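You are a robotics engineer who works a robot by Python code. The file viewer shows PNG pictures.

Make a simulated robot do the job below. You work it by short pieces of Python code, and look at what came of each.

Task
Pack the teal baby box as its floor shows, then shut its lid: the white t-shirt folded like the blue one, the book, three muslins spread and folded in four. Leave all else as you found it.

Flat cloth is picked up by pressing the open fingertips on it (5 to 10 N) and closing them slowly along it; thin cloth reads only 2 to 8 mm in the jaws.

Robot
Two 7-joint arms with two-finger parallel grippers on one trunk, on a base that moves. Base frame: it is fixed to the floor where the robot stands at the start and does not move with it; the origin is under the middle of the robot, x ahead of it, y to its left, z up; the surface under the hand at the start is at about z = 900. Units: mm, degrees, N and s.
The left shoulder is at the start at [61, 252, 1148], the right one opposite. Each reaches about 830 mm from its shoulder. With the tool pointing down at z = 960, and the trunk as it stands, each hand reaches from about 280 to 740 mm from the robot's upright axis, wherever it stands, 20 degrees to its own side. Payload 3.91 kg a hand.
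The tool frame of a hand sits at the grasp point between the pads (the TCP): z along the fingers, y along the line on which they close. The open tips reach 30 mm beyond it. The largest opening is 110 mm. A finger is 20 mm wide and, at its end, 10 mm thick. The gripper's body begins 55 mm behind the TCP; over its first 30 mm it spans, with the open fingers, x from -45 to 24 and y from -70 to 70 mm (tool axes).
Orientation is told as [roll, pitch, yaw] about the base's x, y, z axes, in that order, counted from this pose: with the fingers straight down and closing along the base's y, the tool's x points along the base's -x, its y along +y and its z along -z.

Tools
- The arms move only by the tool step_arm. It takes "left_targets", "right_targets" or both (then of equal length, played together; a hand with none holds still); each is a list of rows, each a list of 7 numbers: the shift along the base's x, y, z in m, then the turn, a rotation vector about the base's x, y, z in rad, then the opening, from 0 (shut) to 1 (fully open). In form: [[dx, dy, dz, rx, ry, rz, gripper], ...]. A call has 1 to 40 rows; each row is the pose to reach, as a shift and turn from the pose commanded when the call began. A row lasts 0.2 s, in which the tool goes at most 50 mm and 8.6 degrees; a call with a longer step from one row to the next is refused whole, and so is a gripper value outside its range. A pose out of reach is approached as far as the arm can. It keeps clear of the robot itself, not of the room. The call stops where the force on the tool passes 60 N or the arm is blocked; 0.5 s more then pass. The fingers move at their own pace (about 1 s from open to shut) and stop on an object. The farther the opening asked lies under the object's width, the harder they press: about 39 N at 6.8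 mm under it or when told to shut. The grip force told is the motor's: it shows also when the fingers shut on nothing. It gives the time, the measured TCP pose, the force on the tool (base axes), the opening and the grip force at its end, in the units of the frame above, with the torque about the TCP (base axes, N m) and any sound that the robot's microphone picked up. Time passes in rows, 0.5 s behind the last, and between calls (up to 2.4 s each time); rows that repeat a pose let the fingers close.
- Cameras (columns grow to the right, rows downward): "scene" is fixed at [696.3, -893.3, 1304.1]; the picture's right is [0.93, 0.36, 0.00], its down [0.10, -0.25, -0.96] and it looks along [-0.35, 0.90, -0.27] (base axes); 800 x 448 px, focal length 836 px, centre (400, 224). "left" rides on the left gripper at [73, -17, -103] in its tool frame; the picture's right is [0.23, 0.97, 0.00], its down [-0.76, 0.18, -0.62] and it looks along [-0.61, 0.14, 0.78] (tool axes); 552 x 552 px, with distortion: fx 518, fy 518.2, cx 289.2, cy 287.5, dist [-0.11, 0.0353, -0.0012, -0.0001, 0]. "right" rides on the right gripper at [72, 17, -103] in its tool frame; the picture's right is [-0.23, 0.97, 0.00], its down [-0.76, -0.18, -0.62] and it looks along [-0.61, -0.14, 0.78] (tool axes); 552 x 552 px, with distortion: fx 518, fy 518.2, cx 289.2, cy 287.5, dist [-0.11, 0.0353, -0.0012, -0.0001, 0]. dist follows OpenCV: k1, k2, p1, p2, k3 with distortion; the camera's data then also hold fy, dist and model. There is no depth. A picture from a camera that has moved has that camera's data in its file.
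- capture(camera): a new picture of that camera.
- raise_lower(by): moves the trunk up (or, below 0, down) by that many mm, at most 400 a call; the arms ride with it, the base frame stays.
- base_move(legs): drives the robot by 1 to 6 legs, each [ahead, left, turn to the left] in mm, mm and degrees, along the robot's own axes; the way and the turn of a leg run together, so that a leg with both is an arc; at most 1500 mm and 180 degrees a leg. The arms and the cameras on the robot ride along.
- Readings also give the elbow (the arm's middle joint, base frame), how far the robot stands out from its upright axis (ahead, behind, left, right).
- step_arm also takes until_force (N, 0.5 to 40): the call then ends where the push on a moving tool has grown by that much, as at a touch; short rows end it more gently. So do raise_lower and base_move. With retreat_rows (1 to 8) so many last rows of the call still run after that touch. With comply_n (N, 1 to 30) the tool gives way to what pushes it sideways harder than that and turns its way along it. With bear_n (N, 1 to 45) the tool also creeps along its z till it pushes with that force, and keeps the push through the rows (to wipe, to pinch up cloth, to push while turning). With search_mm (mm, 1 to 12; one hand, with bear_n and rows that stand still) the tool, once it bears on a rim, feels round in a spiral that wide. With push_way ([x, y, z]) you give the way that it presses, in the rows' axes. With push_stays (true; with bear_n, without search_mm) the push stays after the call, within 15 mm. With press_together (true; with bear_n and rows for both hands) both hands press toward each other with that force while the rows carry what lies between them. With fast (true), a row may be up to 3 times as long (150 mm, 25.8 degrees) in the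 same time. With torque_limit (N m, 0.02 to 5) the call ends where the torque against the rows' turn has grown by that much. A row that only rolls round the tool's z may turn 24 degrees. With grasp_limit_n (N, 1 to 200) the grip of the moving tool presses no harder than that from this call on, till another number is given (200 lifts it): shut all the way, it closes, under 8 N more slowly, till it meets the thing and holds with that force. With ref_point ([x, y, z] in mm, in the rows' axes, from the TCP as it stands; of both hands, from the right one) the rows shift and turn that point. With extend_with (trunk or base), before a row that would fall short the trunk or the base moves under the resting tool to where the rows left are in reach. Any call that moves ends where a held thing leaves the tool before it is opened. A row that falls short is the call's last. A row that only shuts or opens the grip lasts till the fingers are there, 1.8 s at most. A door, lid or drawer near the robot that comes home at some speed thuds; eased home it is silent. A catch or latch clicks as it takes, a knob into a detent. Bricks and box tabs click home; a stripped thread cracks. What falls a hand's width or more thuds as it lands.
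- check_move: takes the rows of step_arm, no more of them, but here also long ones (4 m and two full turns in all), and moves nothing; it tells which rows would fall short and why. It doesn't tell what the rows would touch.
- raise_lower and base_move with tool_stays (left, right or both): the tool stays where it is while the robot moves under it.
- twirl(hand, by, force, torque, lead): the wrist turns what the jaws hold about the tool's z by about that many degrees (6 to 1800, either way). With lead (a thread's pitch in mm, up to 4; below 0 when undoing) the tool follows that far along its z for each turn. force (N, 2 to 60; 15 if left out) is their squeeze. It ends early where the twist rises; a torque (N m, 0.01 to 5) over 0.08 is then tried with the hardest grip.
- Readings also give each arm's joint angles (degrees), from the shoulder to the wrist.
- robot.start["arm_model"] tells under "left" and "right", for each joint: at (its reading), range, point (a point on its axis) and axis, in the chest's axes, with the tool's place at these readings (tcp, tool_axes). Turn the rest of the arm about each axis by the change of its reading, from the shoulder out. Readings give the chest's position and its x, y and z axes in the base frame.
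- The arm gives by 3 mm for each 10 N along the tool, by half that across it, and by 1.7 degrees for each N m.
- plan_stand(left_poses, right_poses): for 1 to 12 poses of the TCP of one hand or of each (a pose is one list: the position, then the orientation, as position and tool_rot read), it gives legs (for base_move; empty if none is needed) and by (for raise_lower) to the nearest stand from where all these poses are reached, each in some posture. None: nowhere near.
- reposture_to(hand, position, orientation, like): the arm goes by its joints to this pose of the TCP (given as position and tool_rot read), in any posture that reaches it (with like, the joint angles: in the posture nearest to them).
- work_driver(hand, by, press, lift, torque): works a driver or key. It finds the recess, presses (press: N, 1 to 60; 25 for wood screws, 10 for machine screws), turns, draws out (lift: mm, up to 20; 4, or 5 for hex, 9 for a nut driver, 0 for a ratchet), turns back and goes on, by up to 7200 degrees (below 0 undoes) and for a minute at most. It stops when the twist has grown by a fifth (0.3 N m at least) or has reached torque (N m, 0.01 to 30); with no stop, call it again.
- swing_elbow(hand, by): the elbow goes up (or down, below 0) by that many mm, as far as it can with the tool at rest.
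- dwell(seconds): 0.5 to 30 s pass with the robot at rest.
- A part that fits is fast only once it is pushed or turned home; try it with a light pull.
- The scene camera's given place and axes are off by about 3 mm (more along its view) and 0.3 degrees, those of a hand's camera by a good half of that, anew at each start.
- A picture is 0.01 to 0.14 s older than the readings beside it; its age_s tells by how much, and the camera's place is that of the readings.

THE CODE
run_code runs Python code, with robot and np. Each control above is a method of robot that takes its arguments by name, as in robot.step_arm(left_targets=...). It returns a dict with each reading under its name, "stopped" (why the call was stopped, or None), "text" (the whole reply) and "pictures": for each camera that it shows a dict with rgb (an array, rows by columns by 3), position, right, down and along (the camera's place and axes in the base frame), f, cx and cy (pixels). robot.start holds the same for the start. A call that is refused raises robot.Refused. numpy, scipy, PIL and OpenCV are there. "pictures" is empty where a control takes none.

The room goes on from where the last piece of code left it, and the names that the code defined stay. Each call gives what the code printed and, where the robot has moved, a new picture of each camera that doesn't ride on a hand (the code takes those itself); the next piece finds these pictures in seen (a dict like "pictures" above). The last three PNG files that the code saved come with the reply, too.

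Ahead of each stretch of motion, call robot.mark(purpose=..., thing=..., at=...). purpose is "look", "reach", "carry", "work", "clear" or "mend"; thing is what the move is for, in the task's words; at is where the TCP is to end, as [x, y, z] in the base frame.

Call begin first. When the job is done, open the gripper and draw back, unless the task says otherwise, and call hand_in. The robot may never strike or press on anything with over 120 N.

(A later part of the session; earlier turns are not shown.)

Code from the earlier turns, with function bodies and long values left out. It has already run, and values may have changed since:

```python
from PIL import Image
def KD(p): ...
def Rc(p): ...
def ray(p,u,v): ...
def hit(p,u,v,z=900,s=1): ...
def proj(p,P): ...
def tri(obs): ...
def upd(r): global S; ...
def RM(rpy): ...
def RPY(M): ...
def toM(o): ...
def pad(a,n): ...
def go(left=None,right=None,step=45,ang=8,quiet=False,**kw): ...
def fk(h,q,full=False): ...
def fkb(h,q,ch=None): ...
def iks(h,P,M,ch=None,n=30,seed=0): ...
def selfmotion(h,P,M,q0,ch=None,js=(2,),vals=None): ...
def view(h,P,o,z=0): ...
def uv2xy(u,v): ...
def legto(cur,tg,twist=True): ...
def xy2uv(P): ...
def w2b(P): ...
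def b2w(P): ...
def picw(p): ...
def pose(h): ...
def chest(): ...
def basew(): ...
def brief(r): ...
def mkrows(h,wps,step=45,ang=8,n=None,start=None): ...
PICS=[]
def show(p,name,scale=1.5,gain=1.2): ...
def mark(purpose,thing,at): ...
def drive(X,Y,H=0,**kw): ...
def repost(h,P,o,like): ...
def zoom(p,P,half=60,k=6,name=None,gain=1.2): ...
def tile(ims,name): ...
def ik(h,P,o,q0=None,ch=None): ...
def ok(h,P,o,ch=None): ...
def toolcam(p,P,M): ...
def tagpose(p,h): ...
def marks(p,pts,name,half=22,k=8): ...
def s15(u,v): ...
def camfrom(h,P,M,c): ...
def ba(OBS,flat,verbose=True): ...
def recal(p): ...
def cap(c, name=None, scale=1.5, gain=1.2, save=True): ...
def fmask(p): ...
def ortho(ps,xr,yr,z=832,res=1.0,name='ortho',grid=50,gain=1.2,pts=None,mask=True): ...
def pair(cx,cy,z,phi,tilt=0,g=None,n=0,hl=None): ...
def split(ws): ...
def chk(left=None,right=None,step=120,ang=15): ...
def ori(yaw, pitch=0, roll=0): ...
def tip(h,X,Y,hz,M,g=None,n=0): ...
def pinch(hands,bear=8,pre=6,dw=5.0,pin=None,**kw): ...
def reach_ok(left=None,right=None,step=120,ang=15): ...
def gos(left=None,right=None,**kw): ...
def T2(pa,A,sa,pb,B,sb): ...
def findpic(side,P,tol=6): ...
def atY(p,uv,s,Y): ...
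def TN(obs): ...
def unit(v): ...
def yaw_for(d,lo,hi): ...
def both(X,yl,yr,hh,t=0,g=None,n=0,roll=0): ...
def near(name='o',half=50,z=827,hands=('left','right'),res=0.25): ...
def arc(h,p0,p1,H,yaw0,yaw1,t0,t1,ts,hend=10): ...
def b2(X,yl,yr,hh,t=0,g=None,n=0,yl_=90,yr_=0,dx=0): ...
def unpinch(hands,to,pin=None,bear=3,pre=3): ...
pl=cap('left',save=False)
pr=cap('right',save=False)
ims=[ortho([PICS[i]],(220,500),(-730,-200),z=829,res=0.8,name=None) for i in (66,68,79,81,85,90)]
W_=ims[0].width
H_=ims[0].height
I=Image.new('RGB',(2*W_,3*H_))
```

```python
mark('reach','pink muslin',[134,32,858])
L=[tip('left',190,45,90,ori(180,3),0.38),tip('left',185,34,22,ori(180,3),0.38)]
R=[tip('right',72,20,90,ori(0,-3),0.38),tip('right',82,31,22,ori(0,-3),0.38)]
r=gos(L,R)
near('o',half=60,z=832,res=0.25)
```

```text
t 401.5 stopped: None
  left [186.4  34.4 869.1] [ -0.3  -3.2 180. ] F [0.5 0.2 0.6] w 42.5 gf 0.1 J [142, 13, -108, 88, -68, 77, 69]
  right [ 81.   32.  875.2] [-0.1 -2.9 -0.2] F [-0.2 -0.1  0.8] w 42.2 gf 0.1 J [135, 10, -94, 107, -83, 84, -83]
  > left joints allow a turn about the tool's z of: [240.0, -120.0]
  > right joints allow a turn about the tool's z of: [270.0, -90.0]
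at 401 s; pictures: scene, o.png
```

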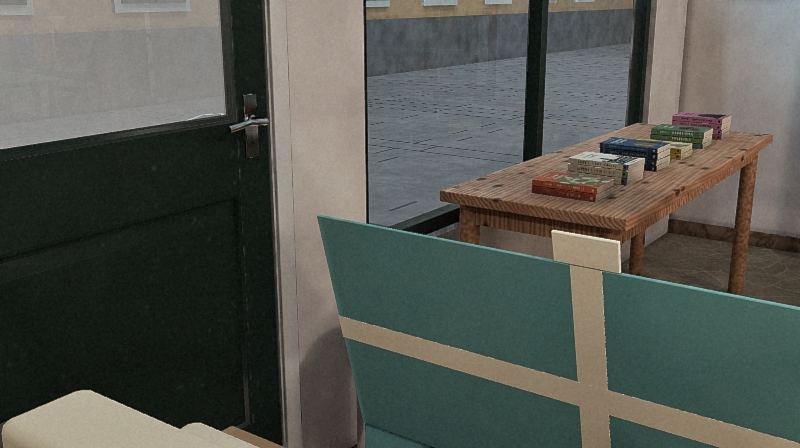

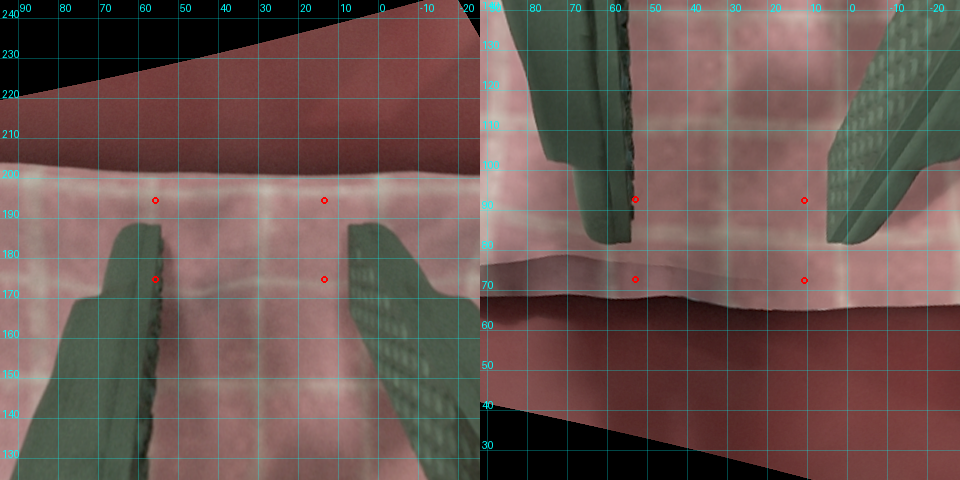

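```python
r=go([tip('left',186,32,7,ori(180,3),0.38)],[tip('right',82,31,7,ori(0,-3),0.38)],quiet=True)
mark('work','pink muslin',[134,32,850])
r=pinch(['left','right'],bear=8,pre=6,grasp_limit_n=28)
near('o',half=70,z=829,res=0.3)
```

```text
t 406.6 stopped: None
  left [186.5  31.6 847.5] [   0.4   -2.6 -179.8] F [-0.2  0.8  8.5] w 1.9 gf 24.1 J [139, 12, -109, 88, -70, 75, 70]
  right [ 81.3  30.3 854.8] [ 0.  -3.2 -0.1] F [2.2 0.3 9. ] w 2.2 gf 23.9 J [133, 10, -96, 108, -86, 83, -82]
  > left_mean force: [1.13, -0.6, 6.92]
  > right_mean force: [-1.07, -0.3, 7.03]
  > left joints allow a turn about the tool's z of: [240.0, -120.0]
  > right joints allow a turn about the tool's z of: [270.0, -90.0]
at 407 s; pictures: scene, o.png
```

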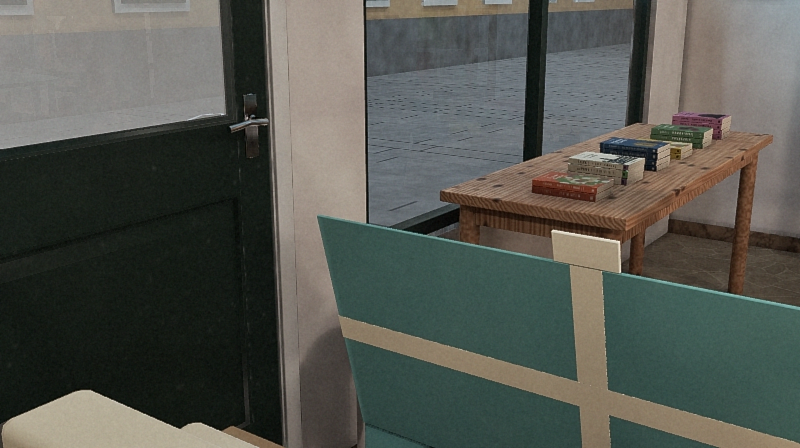

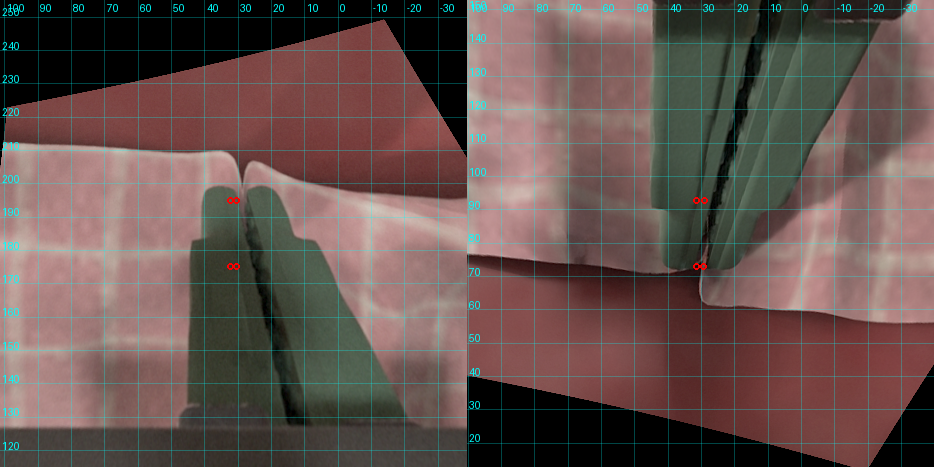

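```python
pl=PICS[-2]; pr=PICS[-1]
tile([Image.fromarray(pl['rgb']).resize((828,828)),Image.fromarray(pr['rgb']).rotate(180).resize((828,828))],'a')
```

```text
at 407 s; pictures: a.png
```

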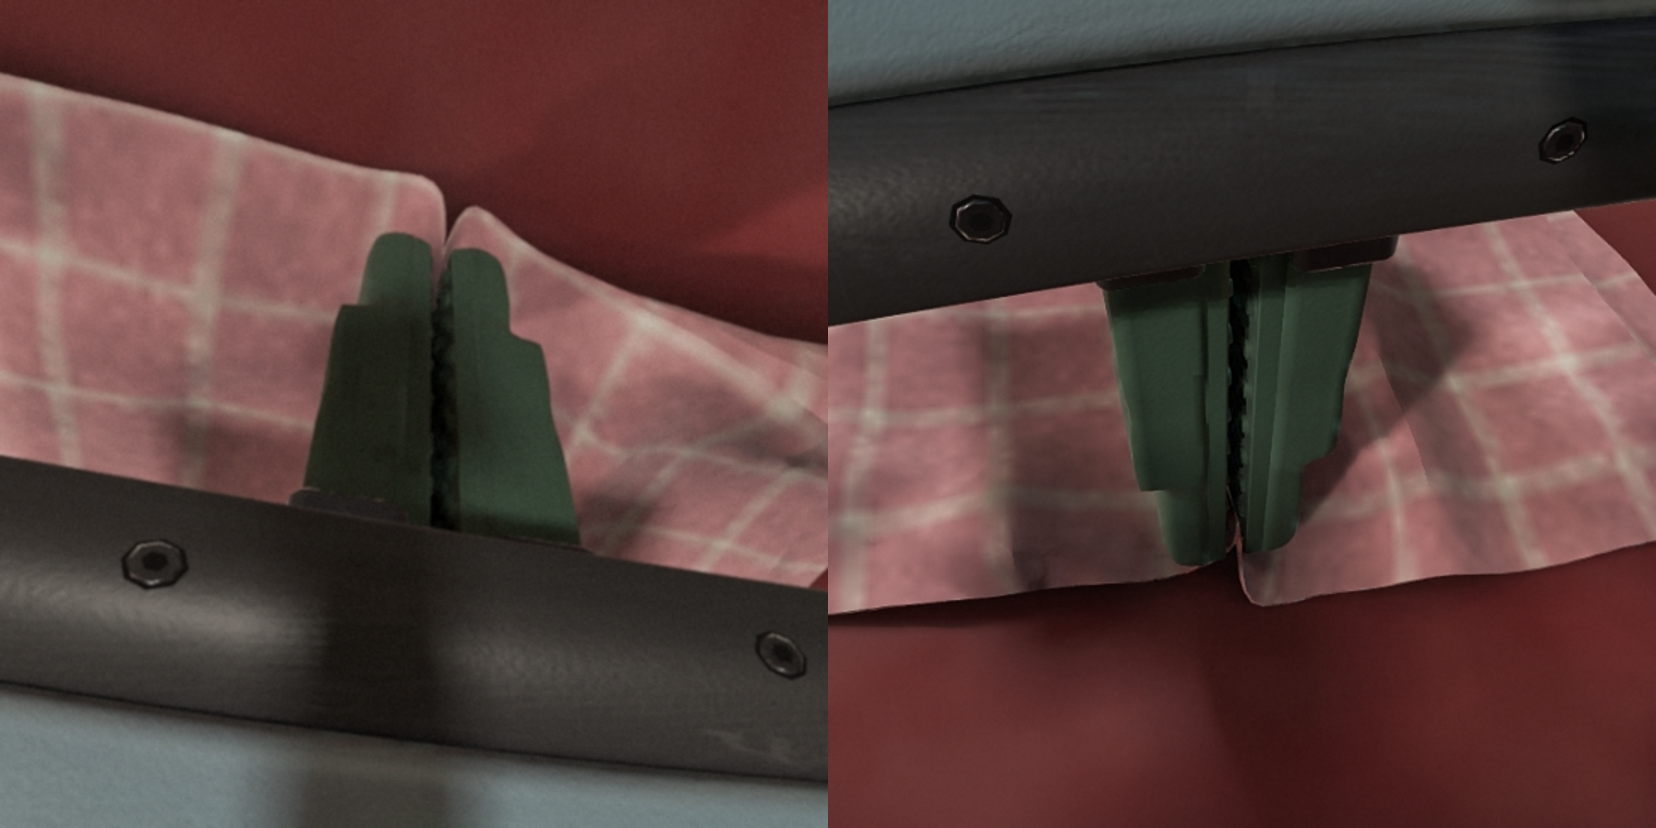

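```python
mark('work','pink muslin',[134,32,900])
r=gos([tip('left',186,32,42,ori(180,3),0)],[tip('right',82,31,42,ori(0,-3),0)],step=15)
pl=cap('left',save=False); pr=cap('right',save=False)
tile([Image.fromarray(pl['rgb']).resize((828,828)),Image.fromarray(pr['rgb']).rotate(180).resize((828,828))],'a')
```

```text
t 407.6 stopped: None
  left [188.   32.1 887.1] [ -0.4  -3.2 179.8] F [-0.5  0.1  0. ] w 1.9 gf 24.1 J [142, 12, -107, 86, -67, 80, 68]
  right [ 80.1  31.2 892.6] [ 0.  -2.8 -0.1] F [ 1.4 -0.3  0.2] w 2.2 gf 24.0 J [136, 10, -92, 107, -81, 86, -83]
  > left joints allow a turn about the tool's z of: [240.0, -130.0]
  > right joints allow a turn about the tool's z of: [270.0, -80.0]
at 408 s; pictures: scene, a.png
```

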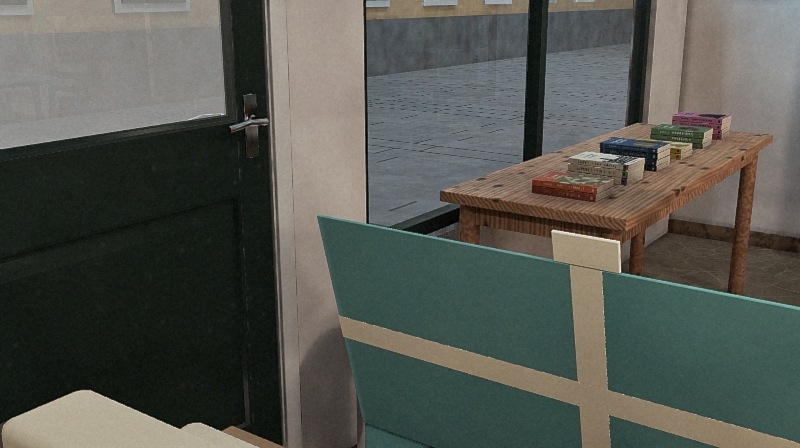

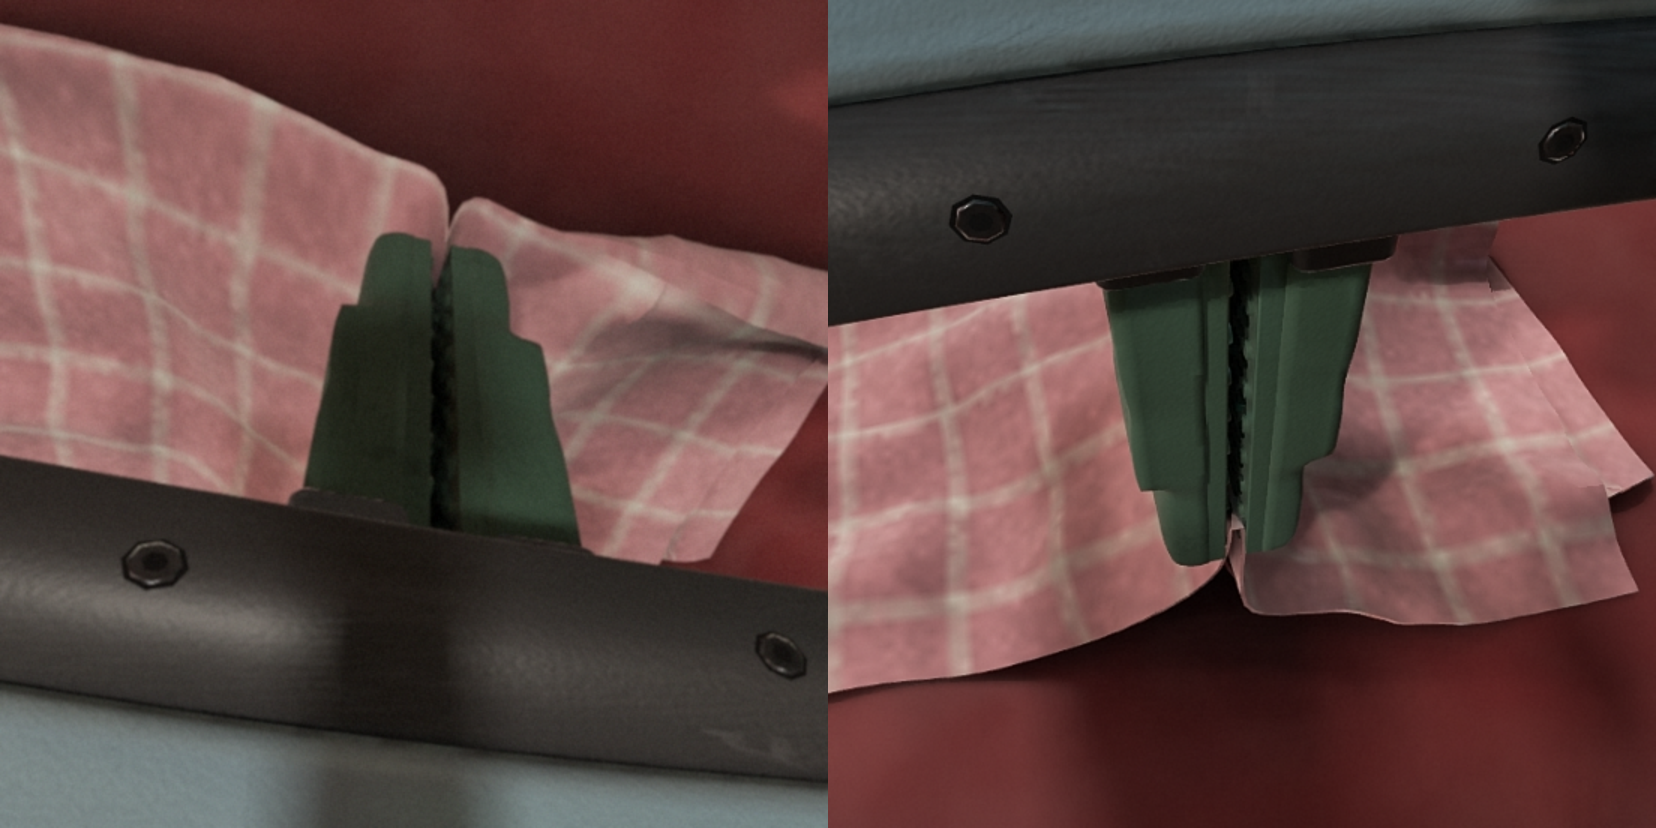

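```python
tile([ortho([pl],(30,260),(-130,150),z=828,res=0.4,name=None,grid=25,gain=1.6,mask=False),ortho([pr],(30,260),(-130,150),z=828,res=0.4,name=None,grid=25,gain=1.6,mask=False)],'o')
im=Image.fromarray(np.clip(255*(pr['rgb']/255.)**(1/2.2),0,255).astype(np.uint8)).rotate(180).crop((100,300,552,552)).resize((1356,756),Image.BICUBIC); im.save('a.png')
```

```text
at 408 s; pictures: o.png, a.png
```

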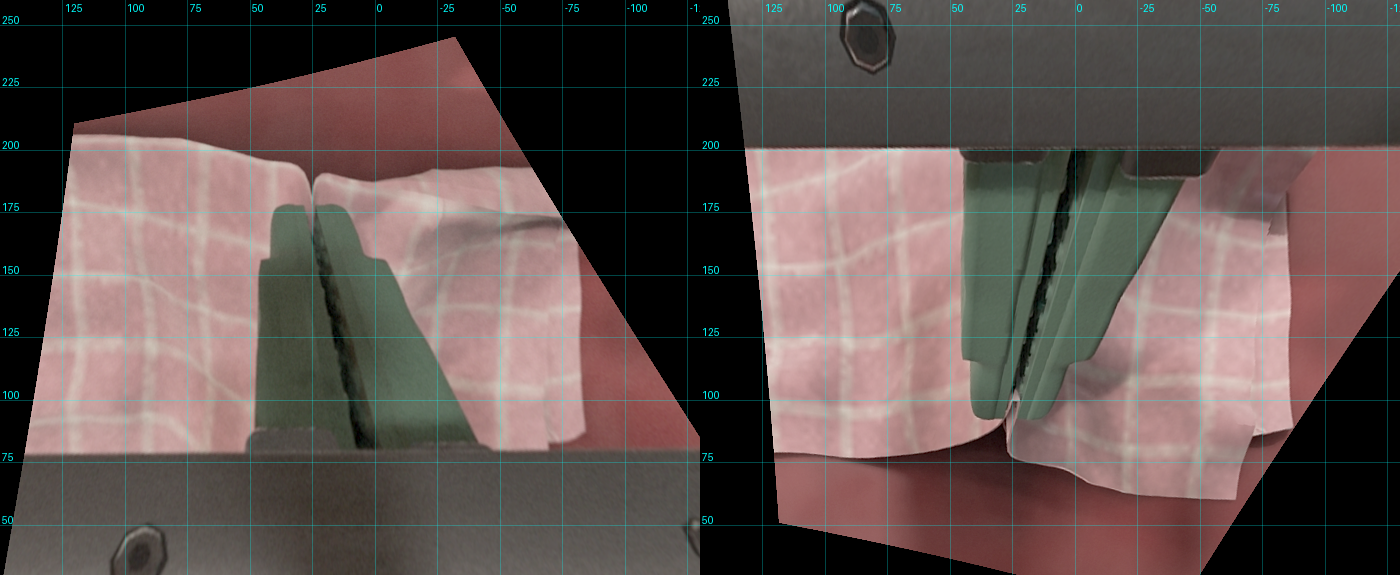

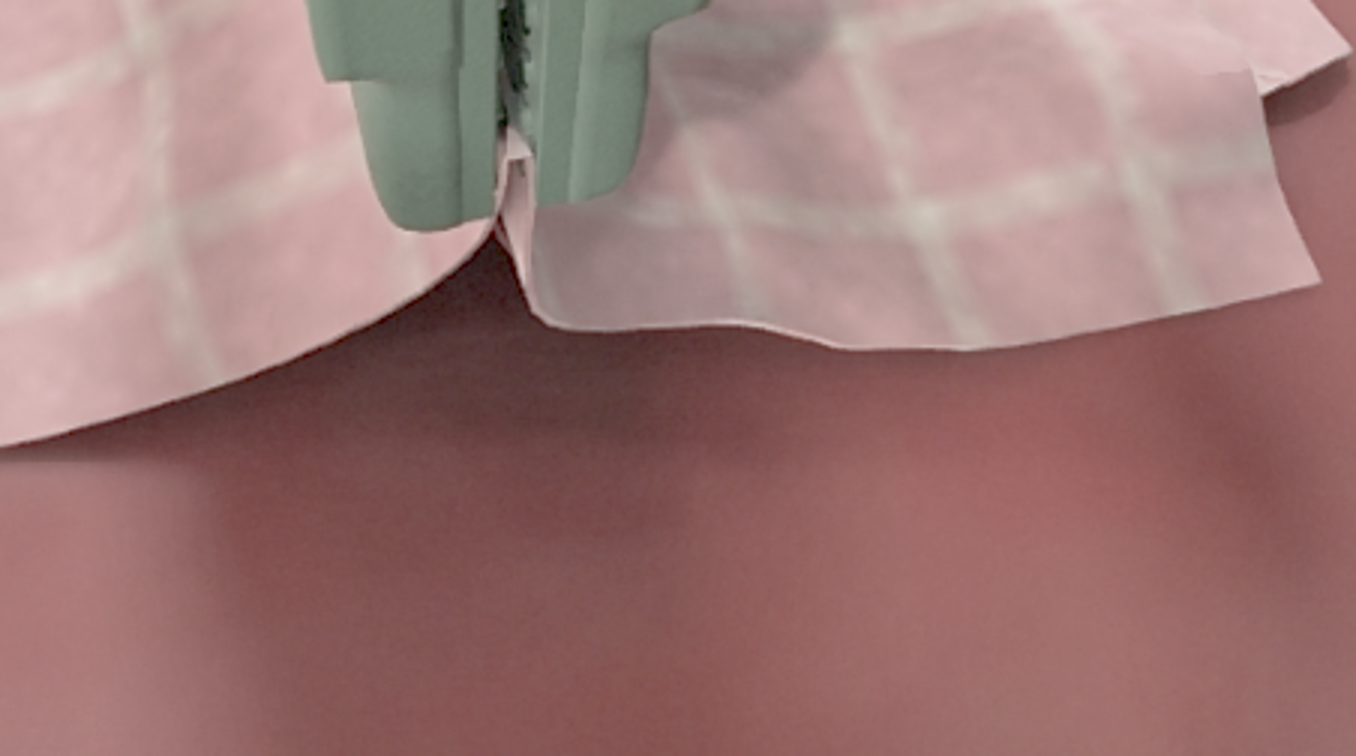

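```python
mark('look','pink muslin',[70,31,890])
r=gos(None,[tip('right',82,31,44,ori(0,-28),0)])
pr=cap('right',save=False)
im=Image.fromarray(np.clip(255*(pr['rgb']/255.)**(1/2.0),0,255).astype(np.uint8)).rotate(180).crop((0,200,552,552)).resize((1380,880),Image.BICUBIC); im.save('a.png')
ortho([pr],(30,260),(-130,170),z=827,res=0.4,name='o',grid=25,gain=1.8,mask=False)
```

```text
t 408.9 stopped: None
  left [186.8  31.9 887.2] [ -0.4  -3.5 179.7] F [-3.4  0.   0.9] w 1.9 gf 23.8 J [142, 12, -107, 86, -67, 80, 68]
  right [ 68.3  31.5 895.2] [  0.3 -28.2   0. ] F [ 3.9 -0.3 -0.7] w 2.2 gf 24.0 J [143, 7, -98, 122, -102, 86, -63]
  > right joints allow a turn about the tool's z of: [240.0, -110.0]
at 409 s; pictures: scene, a.png, o.png
```

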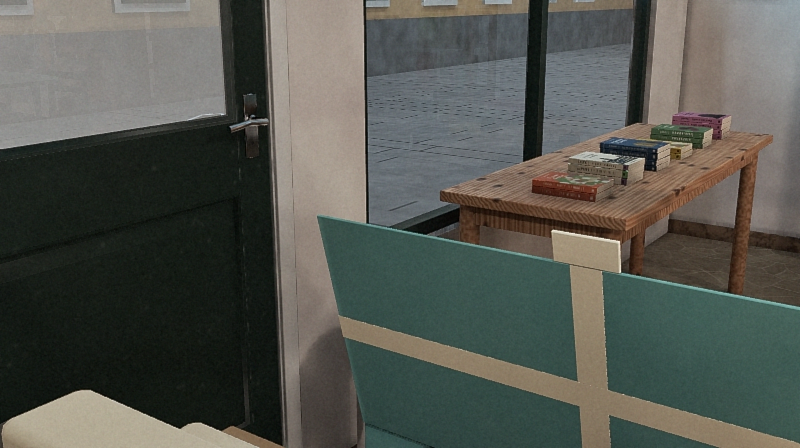

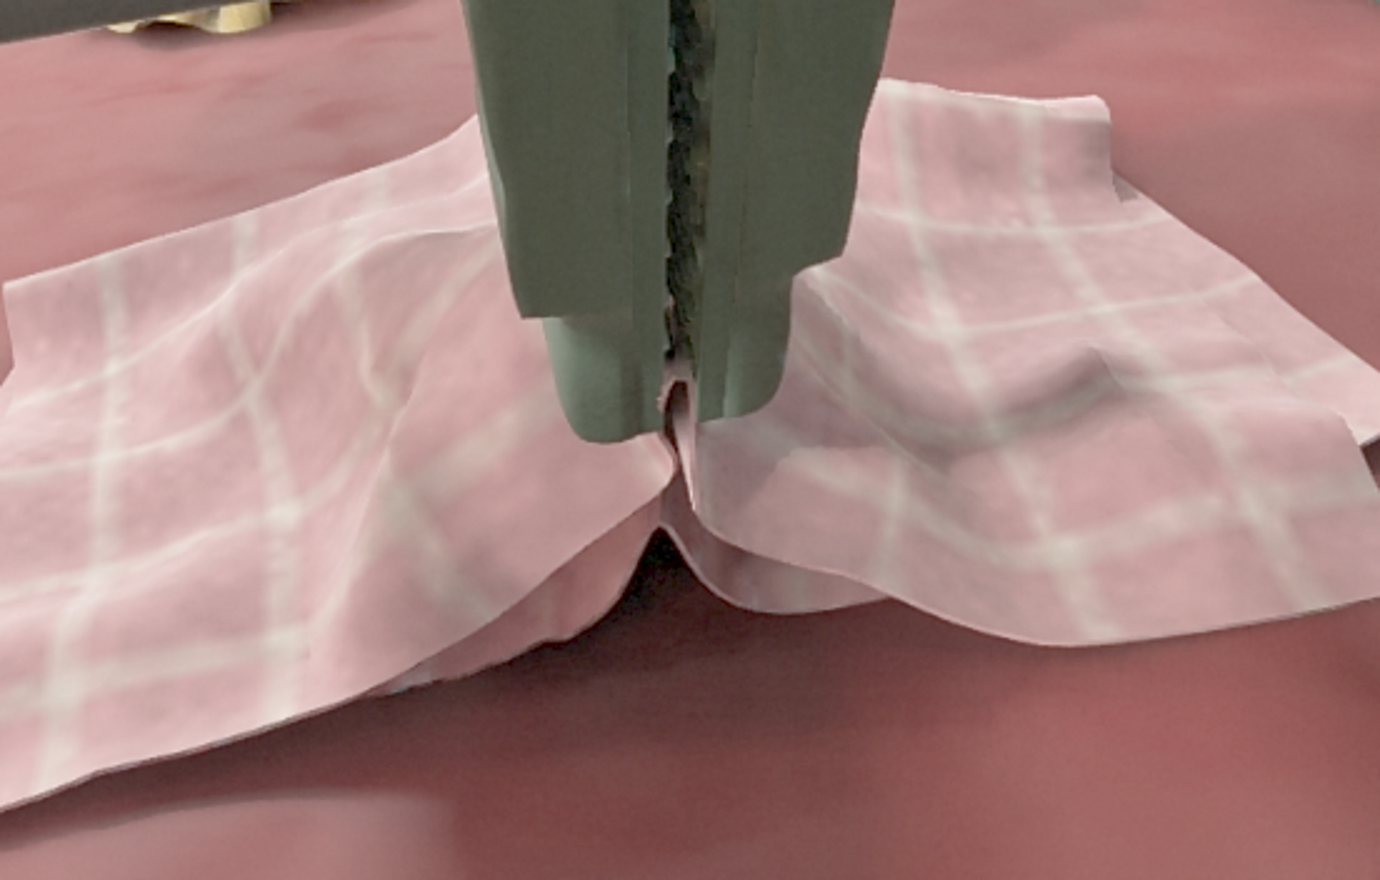

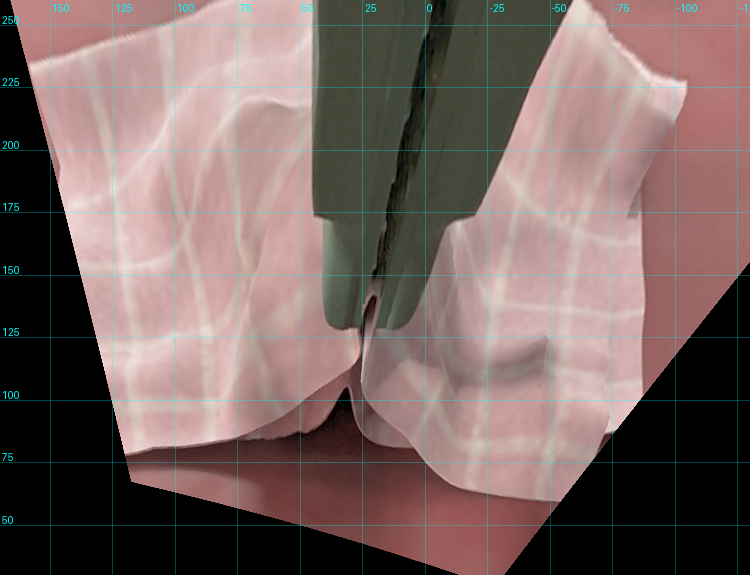

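```python
mark('mend','pink muslin',[150,31,885])
r=gos([tip('left',204,32,36,ori(180,3),0)],[tip('right',104,31,38,ori(0,-28),0)],step=8)
def lookr(name='a'):
    pr=cap('right',save=False)
    im=Image.fromarray(np.clip(255*(pr['rgb']/255.)**(1/2.0),0,255).astype(np.uint8)).rotate(180).crop((0,200,552,552)).resize((1380,880),Image.BICUBIC); im.save(name+'.png'); return pr
pr=lookr(); pl=cap('left',save=False)
tile([ortho([pl],(30,260),(-130,170),z=828,res=0.45,name=None,grid=25,gain=1.6,mask=False),ortho([pr],(30,260),(-130,170),z=828,res=0.45,name=None,grid=25,gain=1.6,mask=False)],'o')
```

```text
t 409.9 stopped: None
  left [206.6  31.8 883. ] [ 1.000e-01 -2.800e+00 -1.799e+02] F [-1.7  0.4  0.8] w 1.9 gf 23.7 J [141, 11, -107, 82, -68, 80, 66]
  right [ 89.4  30.9 888.2] [ -0.4 -27.7   0.3] F [ 2.1 -0.6 -0.2] w 2.2 gf 24.2 J [142, 7, -99, 119, -103, 85, -67]
  > left joints allow a turn about the tool's z of: [240.0, -130.0]
  > right joints allow a turn about the tool's z of: [250.0, -100.0]
at 410 s; pictures: scene, a.png, o.png
```

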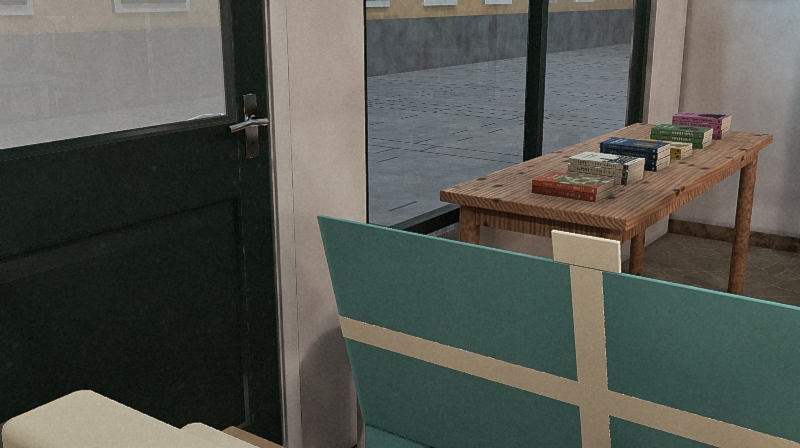

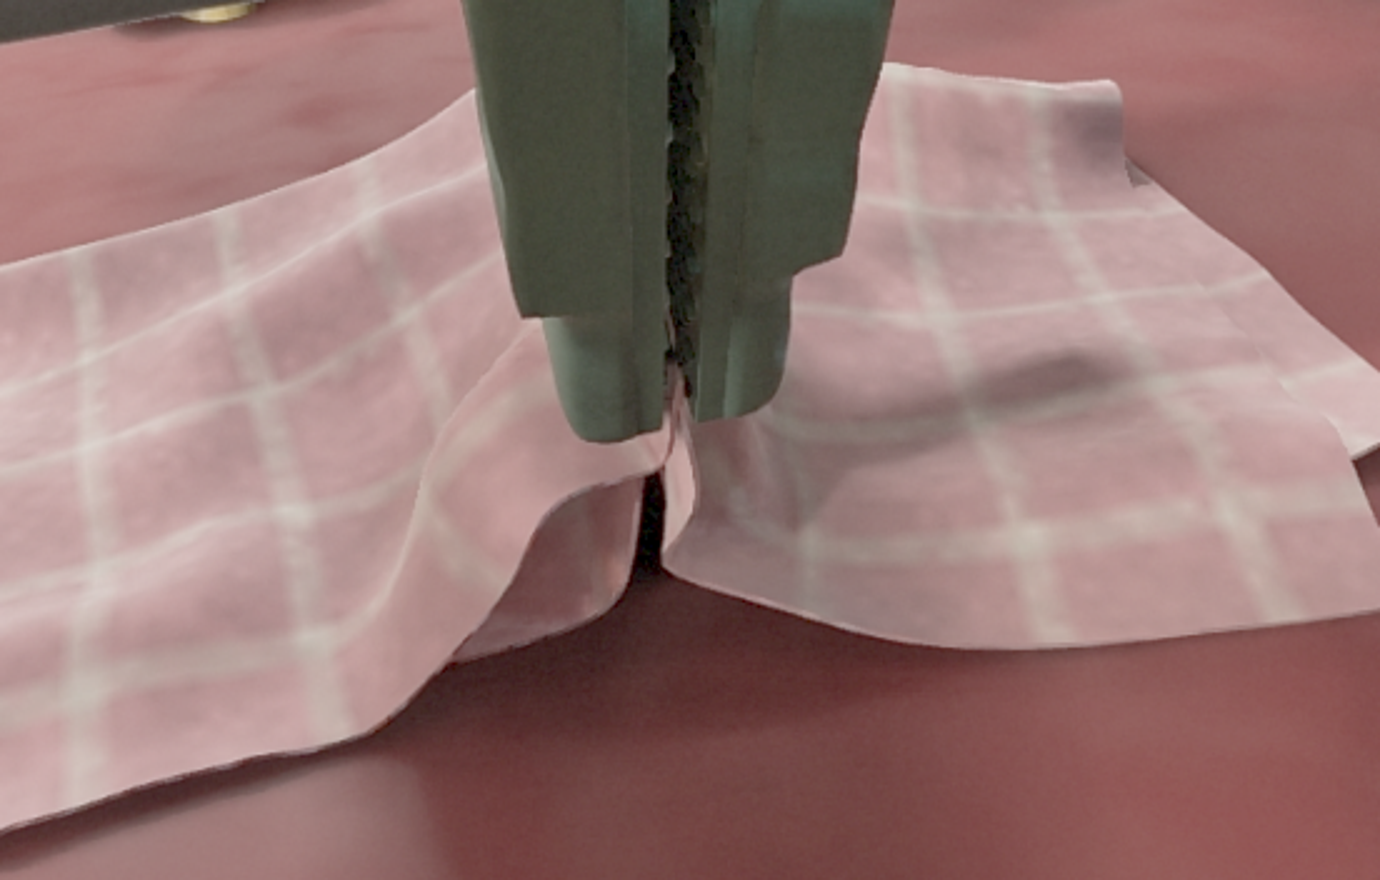

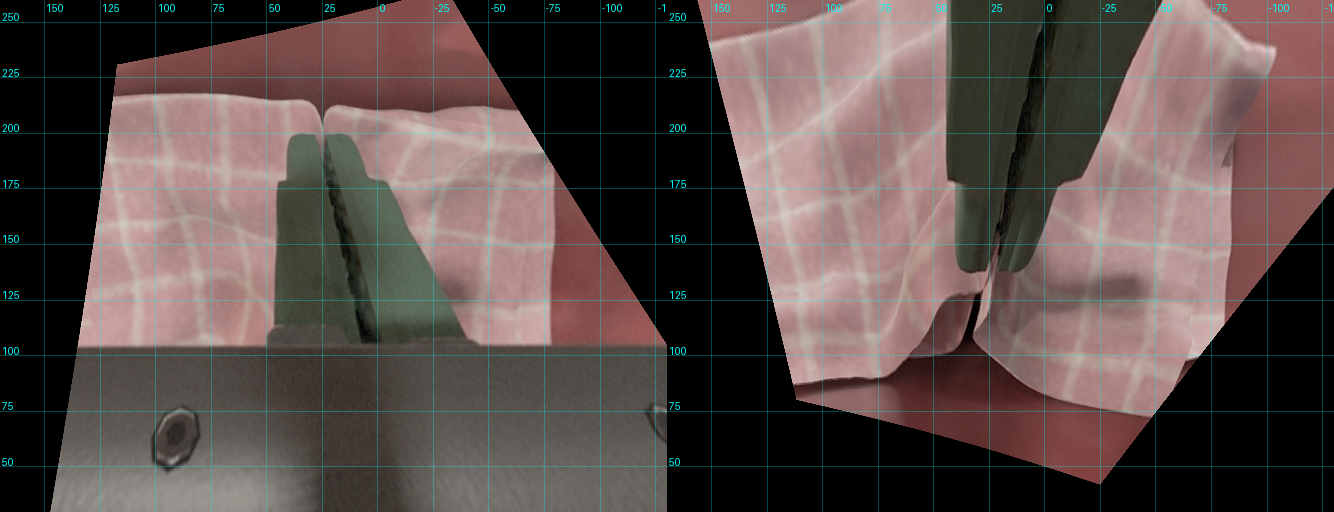

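```python
mark('work','pink muslin',[154,31,930])
r=gos([tip('left',203,32,85,ori(180,3),0)],[tip('right',104,31,87,ori(0,-28),0)],step=12)
pr=lookr(); pl=cap('left',name='b',scale=1.4)
```

```text
t 411.3 stopped: None
  left [204.4  32.3 933.6] [ 1.000e-01 -2.700e+00 -1.799e+02] F [0.2 0.1 0.2] w 1.9 gf 23.7 J [145, 12, -104, 81, -65, 85, 65]
  right [ 89.   30.7 937. ] [  0.  -27.9   0.2] F [ 0.1 -0.4  0.1] w 2.2 gf 23.6 J [146, 9, -94, 118, -97, 87, -70]
  > left joints allow a turn about the tool's z of: [240.0, -130.0]
  > right joints allow a turn about the tool's z of: [250.0, -100.0]
at 411 s; pictures: scene, a.png, b.png
```

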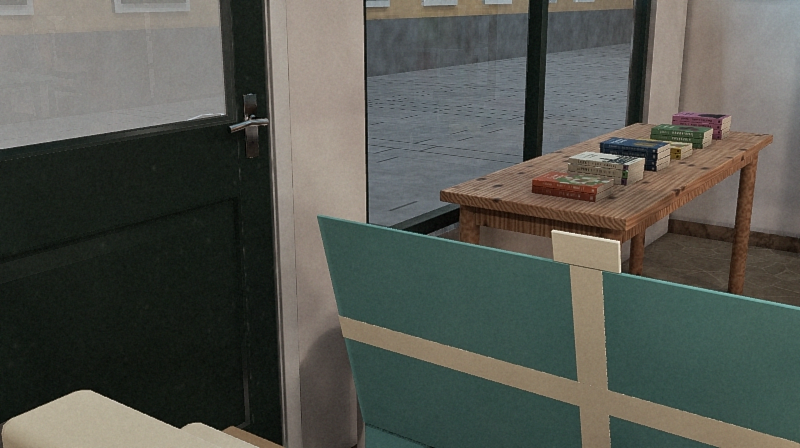

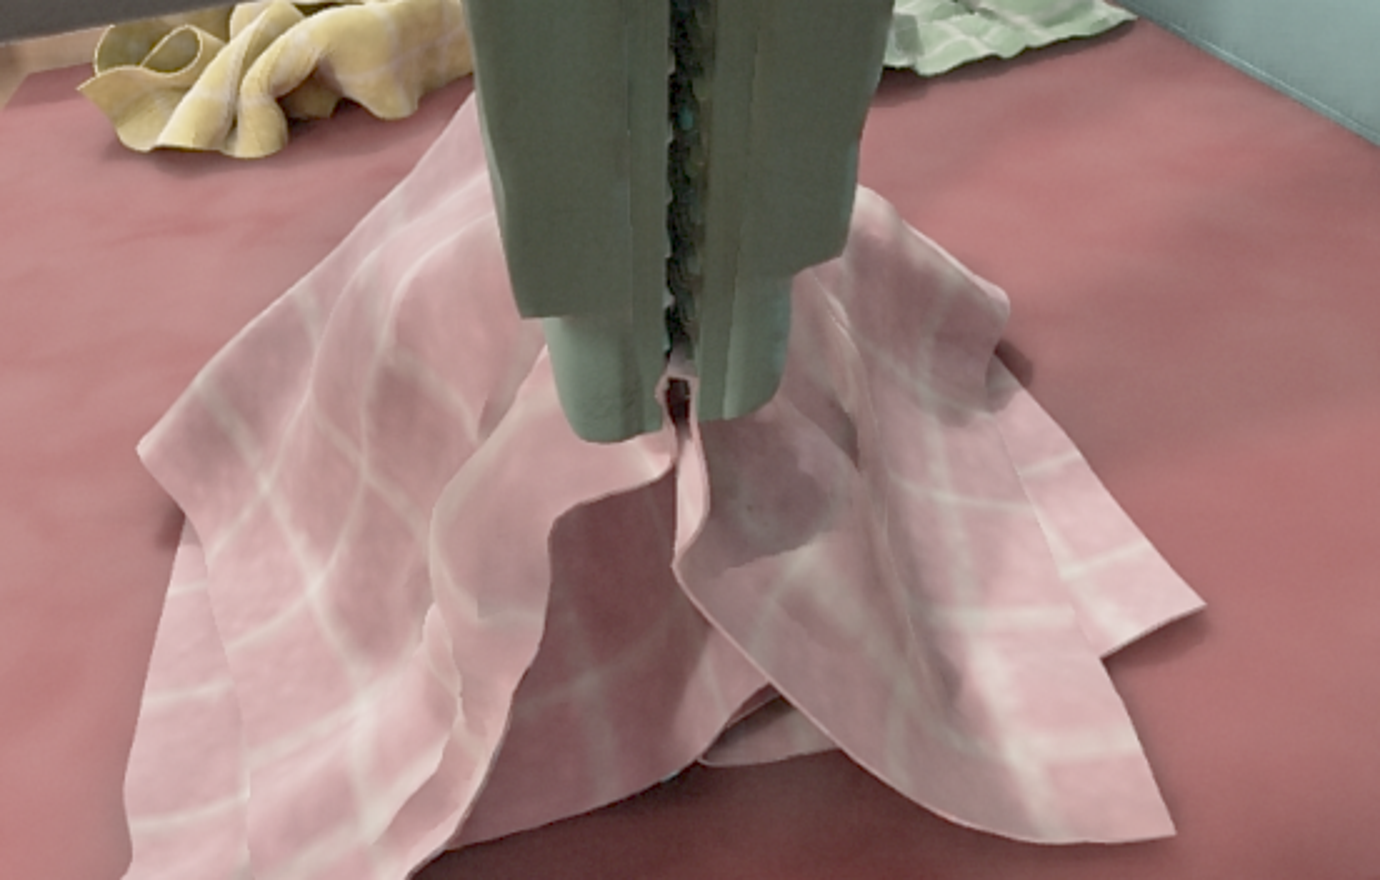

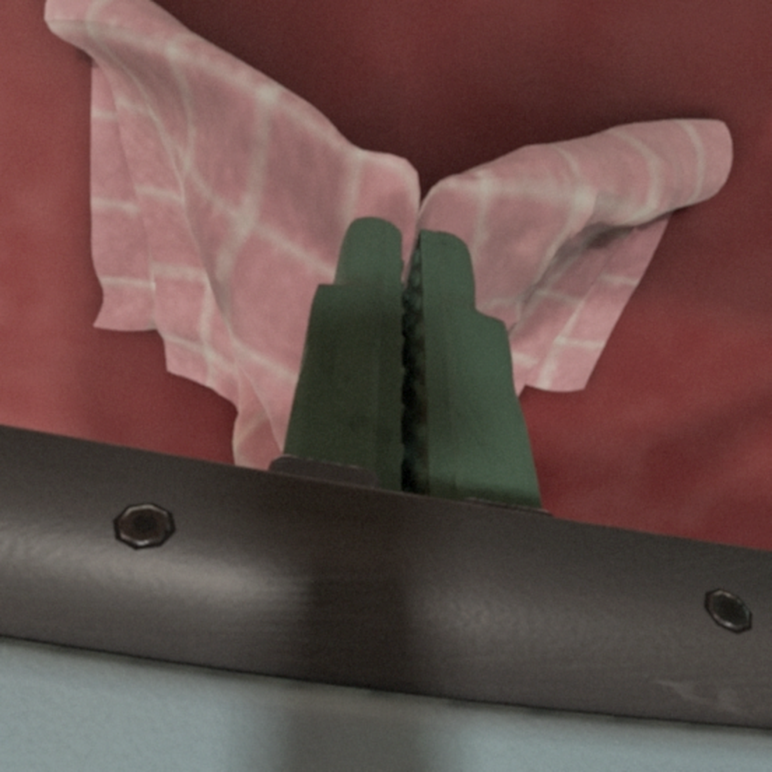

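```python
mark('mend','pink muslin',[154,31,875])
r=gos([tip('left',204,32,28,ori(180,3),0),tip('left',204,32,28,ori(180,3),0.25,2),tip('left',206,36,80,ori(178,3),0.3,2)],
      [tip('right',104,31,30,ori(0,-20),0),tip('right',104,31,30,ori(0,-20),0.25,2),tip('right',92,26,80,ori(0,-14),0.3,2)],step=20,quiet=True)
mark('mend','pink muslin',[200,30,1000])
r=gos([tip('left',225,150,150,ori(125,0),0.33)],[tip('right',150,-90,150,ori(-55,0),0.33)])
pl=cap('left',save=False); pr=cap('right',save=False)
tile([ortho([pl],(50,300),(-130,200),z=835,res=0.5,name=None,grid=25),ortho([pr],(50,300),(-130,200),z=835,res=0.5,name=None,grid=25)],'o')
tile([Image.fromarray(pl['rgb']).resize((750,750)),Image.fromarray(pr['rgb']).resize((750,750))],'a')
```

```text
t 416.1 stopped: None
  left [225.2 150.  997.4] [-1.000e-01 -3.000e-01  1.249e+02] F [0.2 0.1 0.4] w 35.9 gf 0.2 J [148, 27, -98, 84, -69, 95, 1]
  right [ 150.3  -90.1 1003.8] [ -0.2  -0.2 -55.2] F [ 0.2 -0.3 -0.1] w 35.5 gf 0.0 J [147, 27, -90, 99, -68, 96, -52]
  > left joints allow a turn about the tool's z of: [170.0, -180.0]
  > right joints allow a turn about the tool's z of: [230.0, -120.0]
at 416 s; pictures: scene, o.png, a.png
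```

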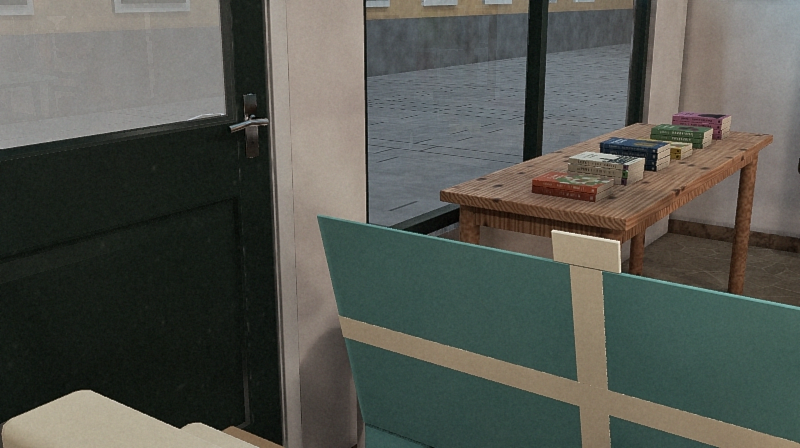

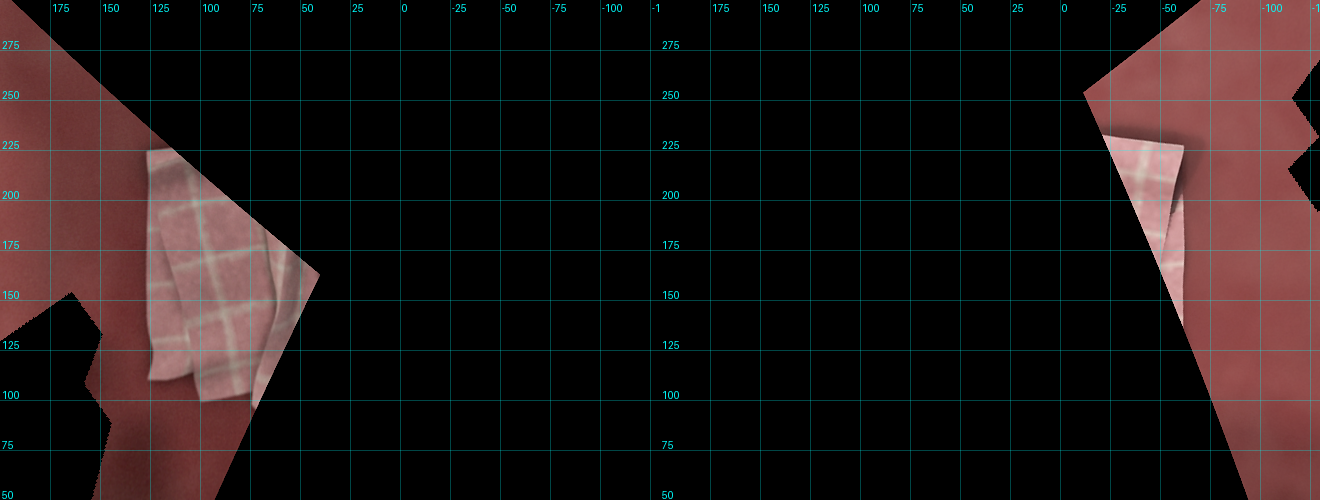

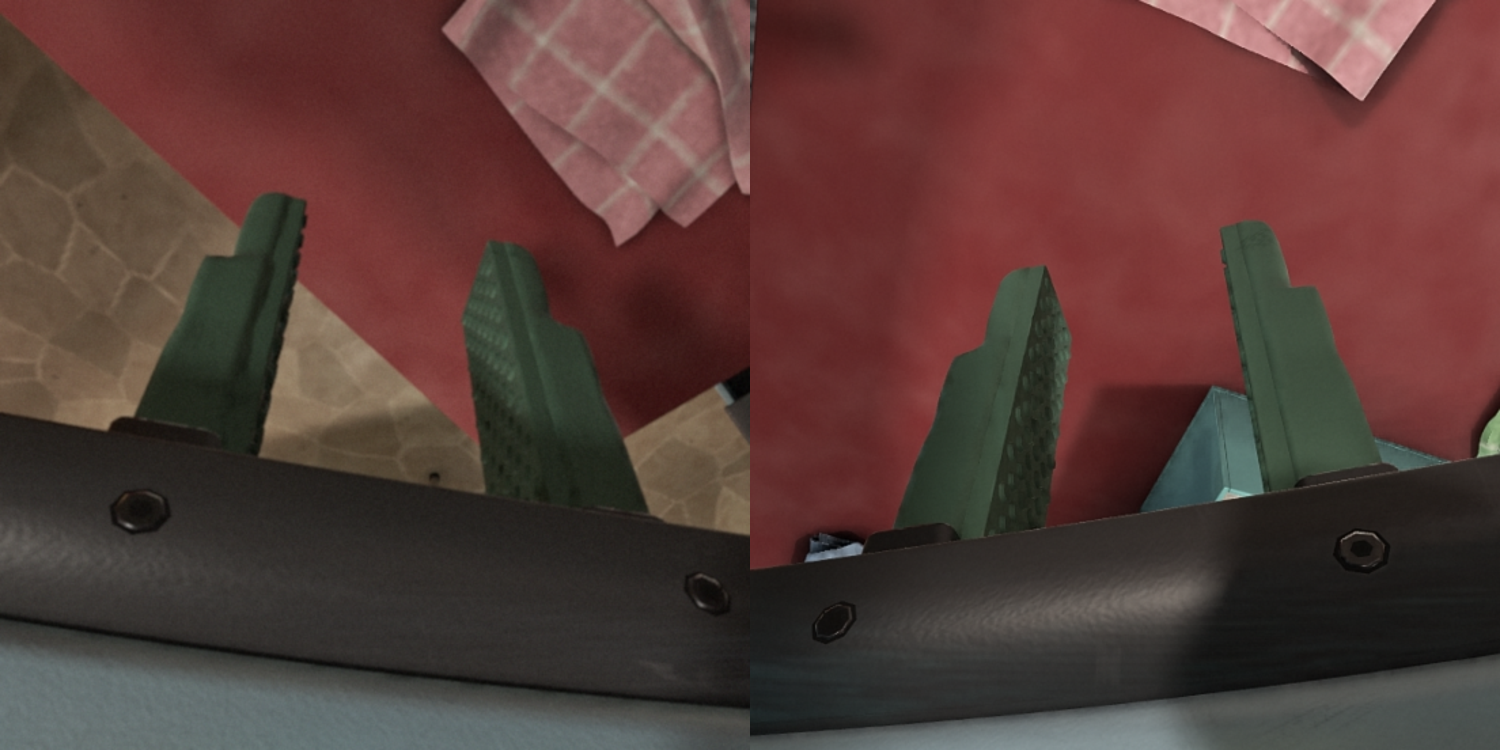

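```python
PL0,PR0=pl,pr
mark('mend','pink muslin',[220,30,905])
r=gos([tip('left',220,118,55,ori(90,0,-13),0.36)],[tip('right',222,-54,55,ori(-90,0,13),0.36)])
o=near('o',half=60,z=835,res=0.25)
tile([Image.fromarray(o['left']['rgb']).resize((750,750)),Image.fromarray(o['right']['rgb']).resize((750,750))],'a')
```

```text
t 417.6 stopped: None
  left [220.  124.3 902.4] [ 0.1 12.9 89.8] F [0.  0.3 0. ] w 38.9 gf 0.0 J [134, 33, -93, 93, -74, 80, -30]
  right [221.5 -60.5 907.4] [  0.  13. -90.] F [ 0.  -0.4  0.2] w 38.5 gf 0.0 J [135, 25, -95, 89, -73, 78, -27]
  > left joints allow a turn about the tool's z of: [140.0, -230.0]
  > right joints allow a turn about the tool's z of: [230.0, -140.0]
at 418 s; pictures: scene, o.png, a.png
```

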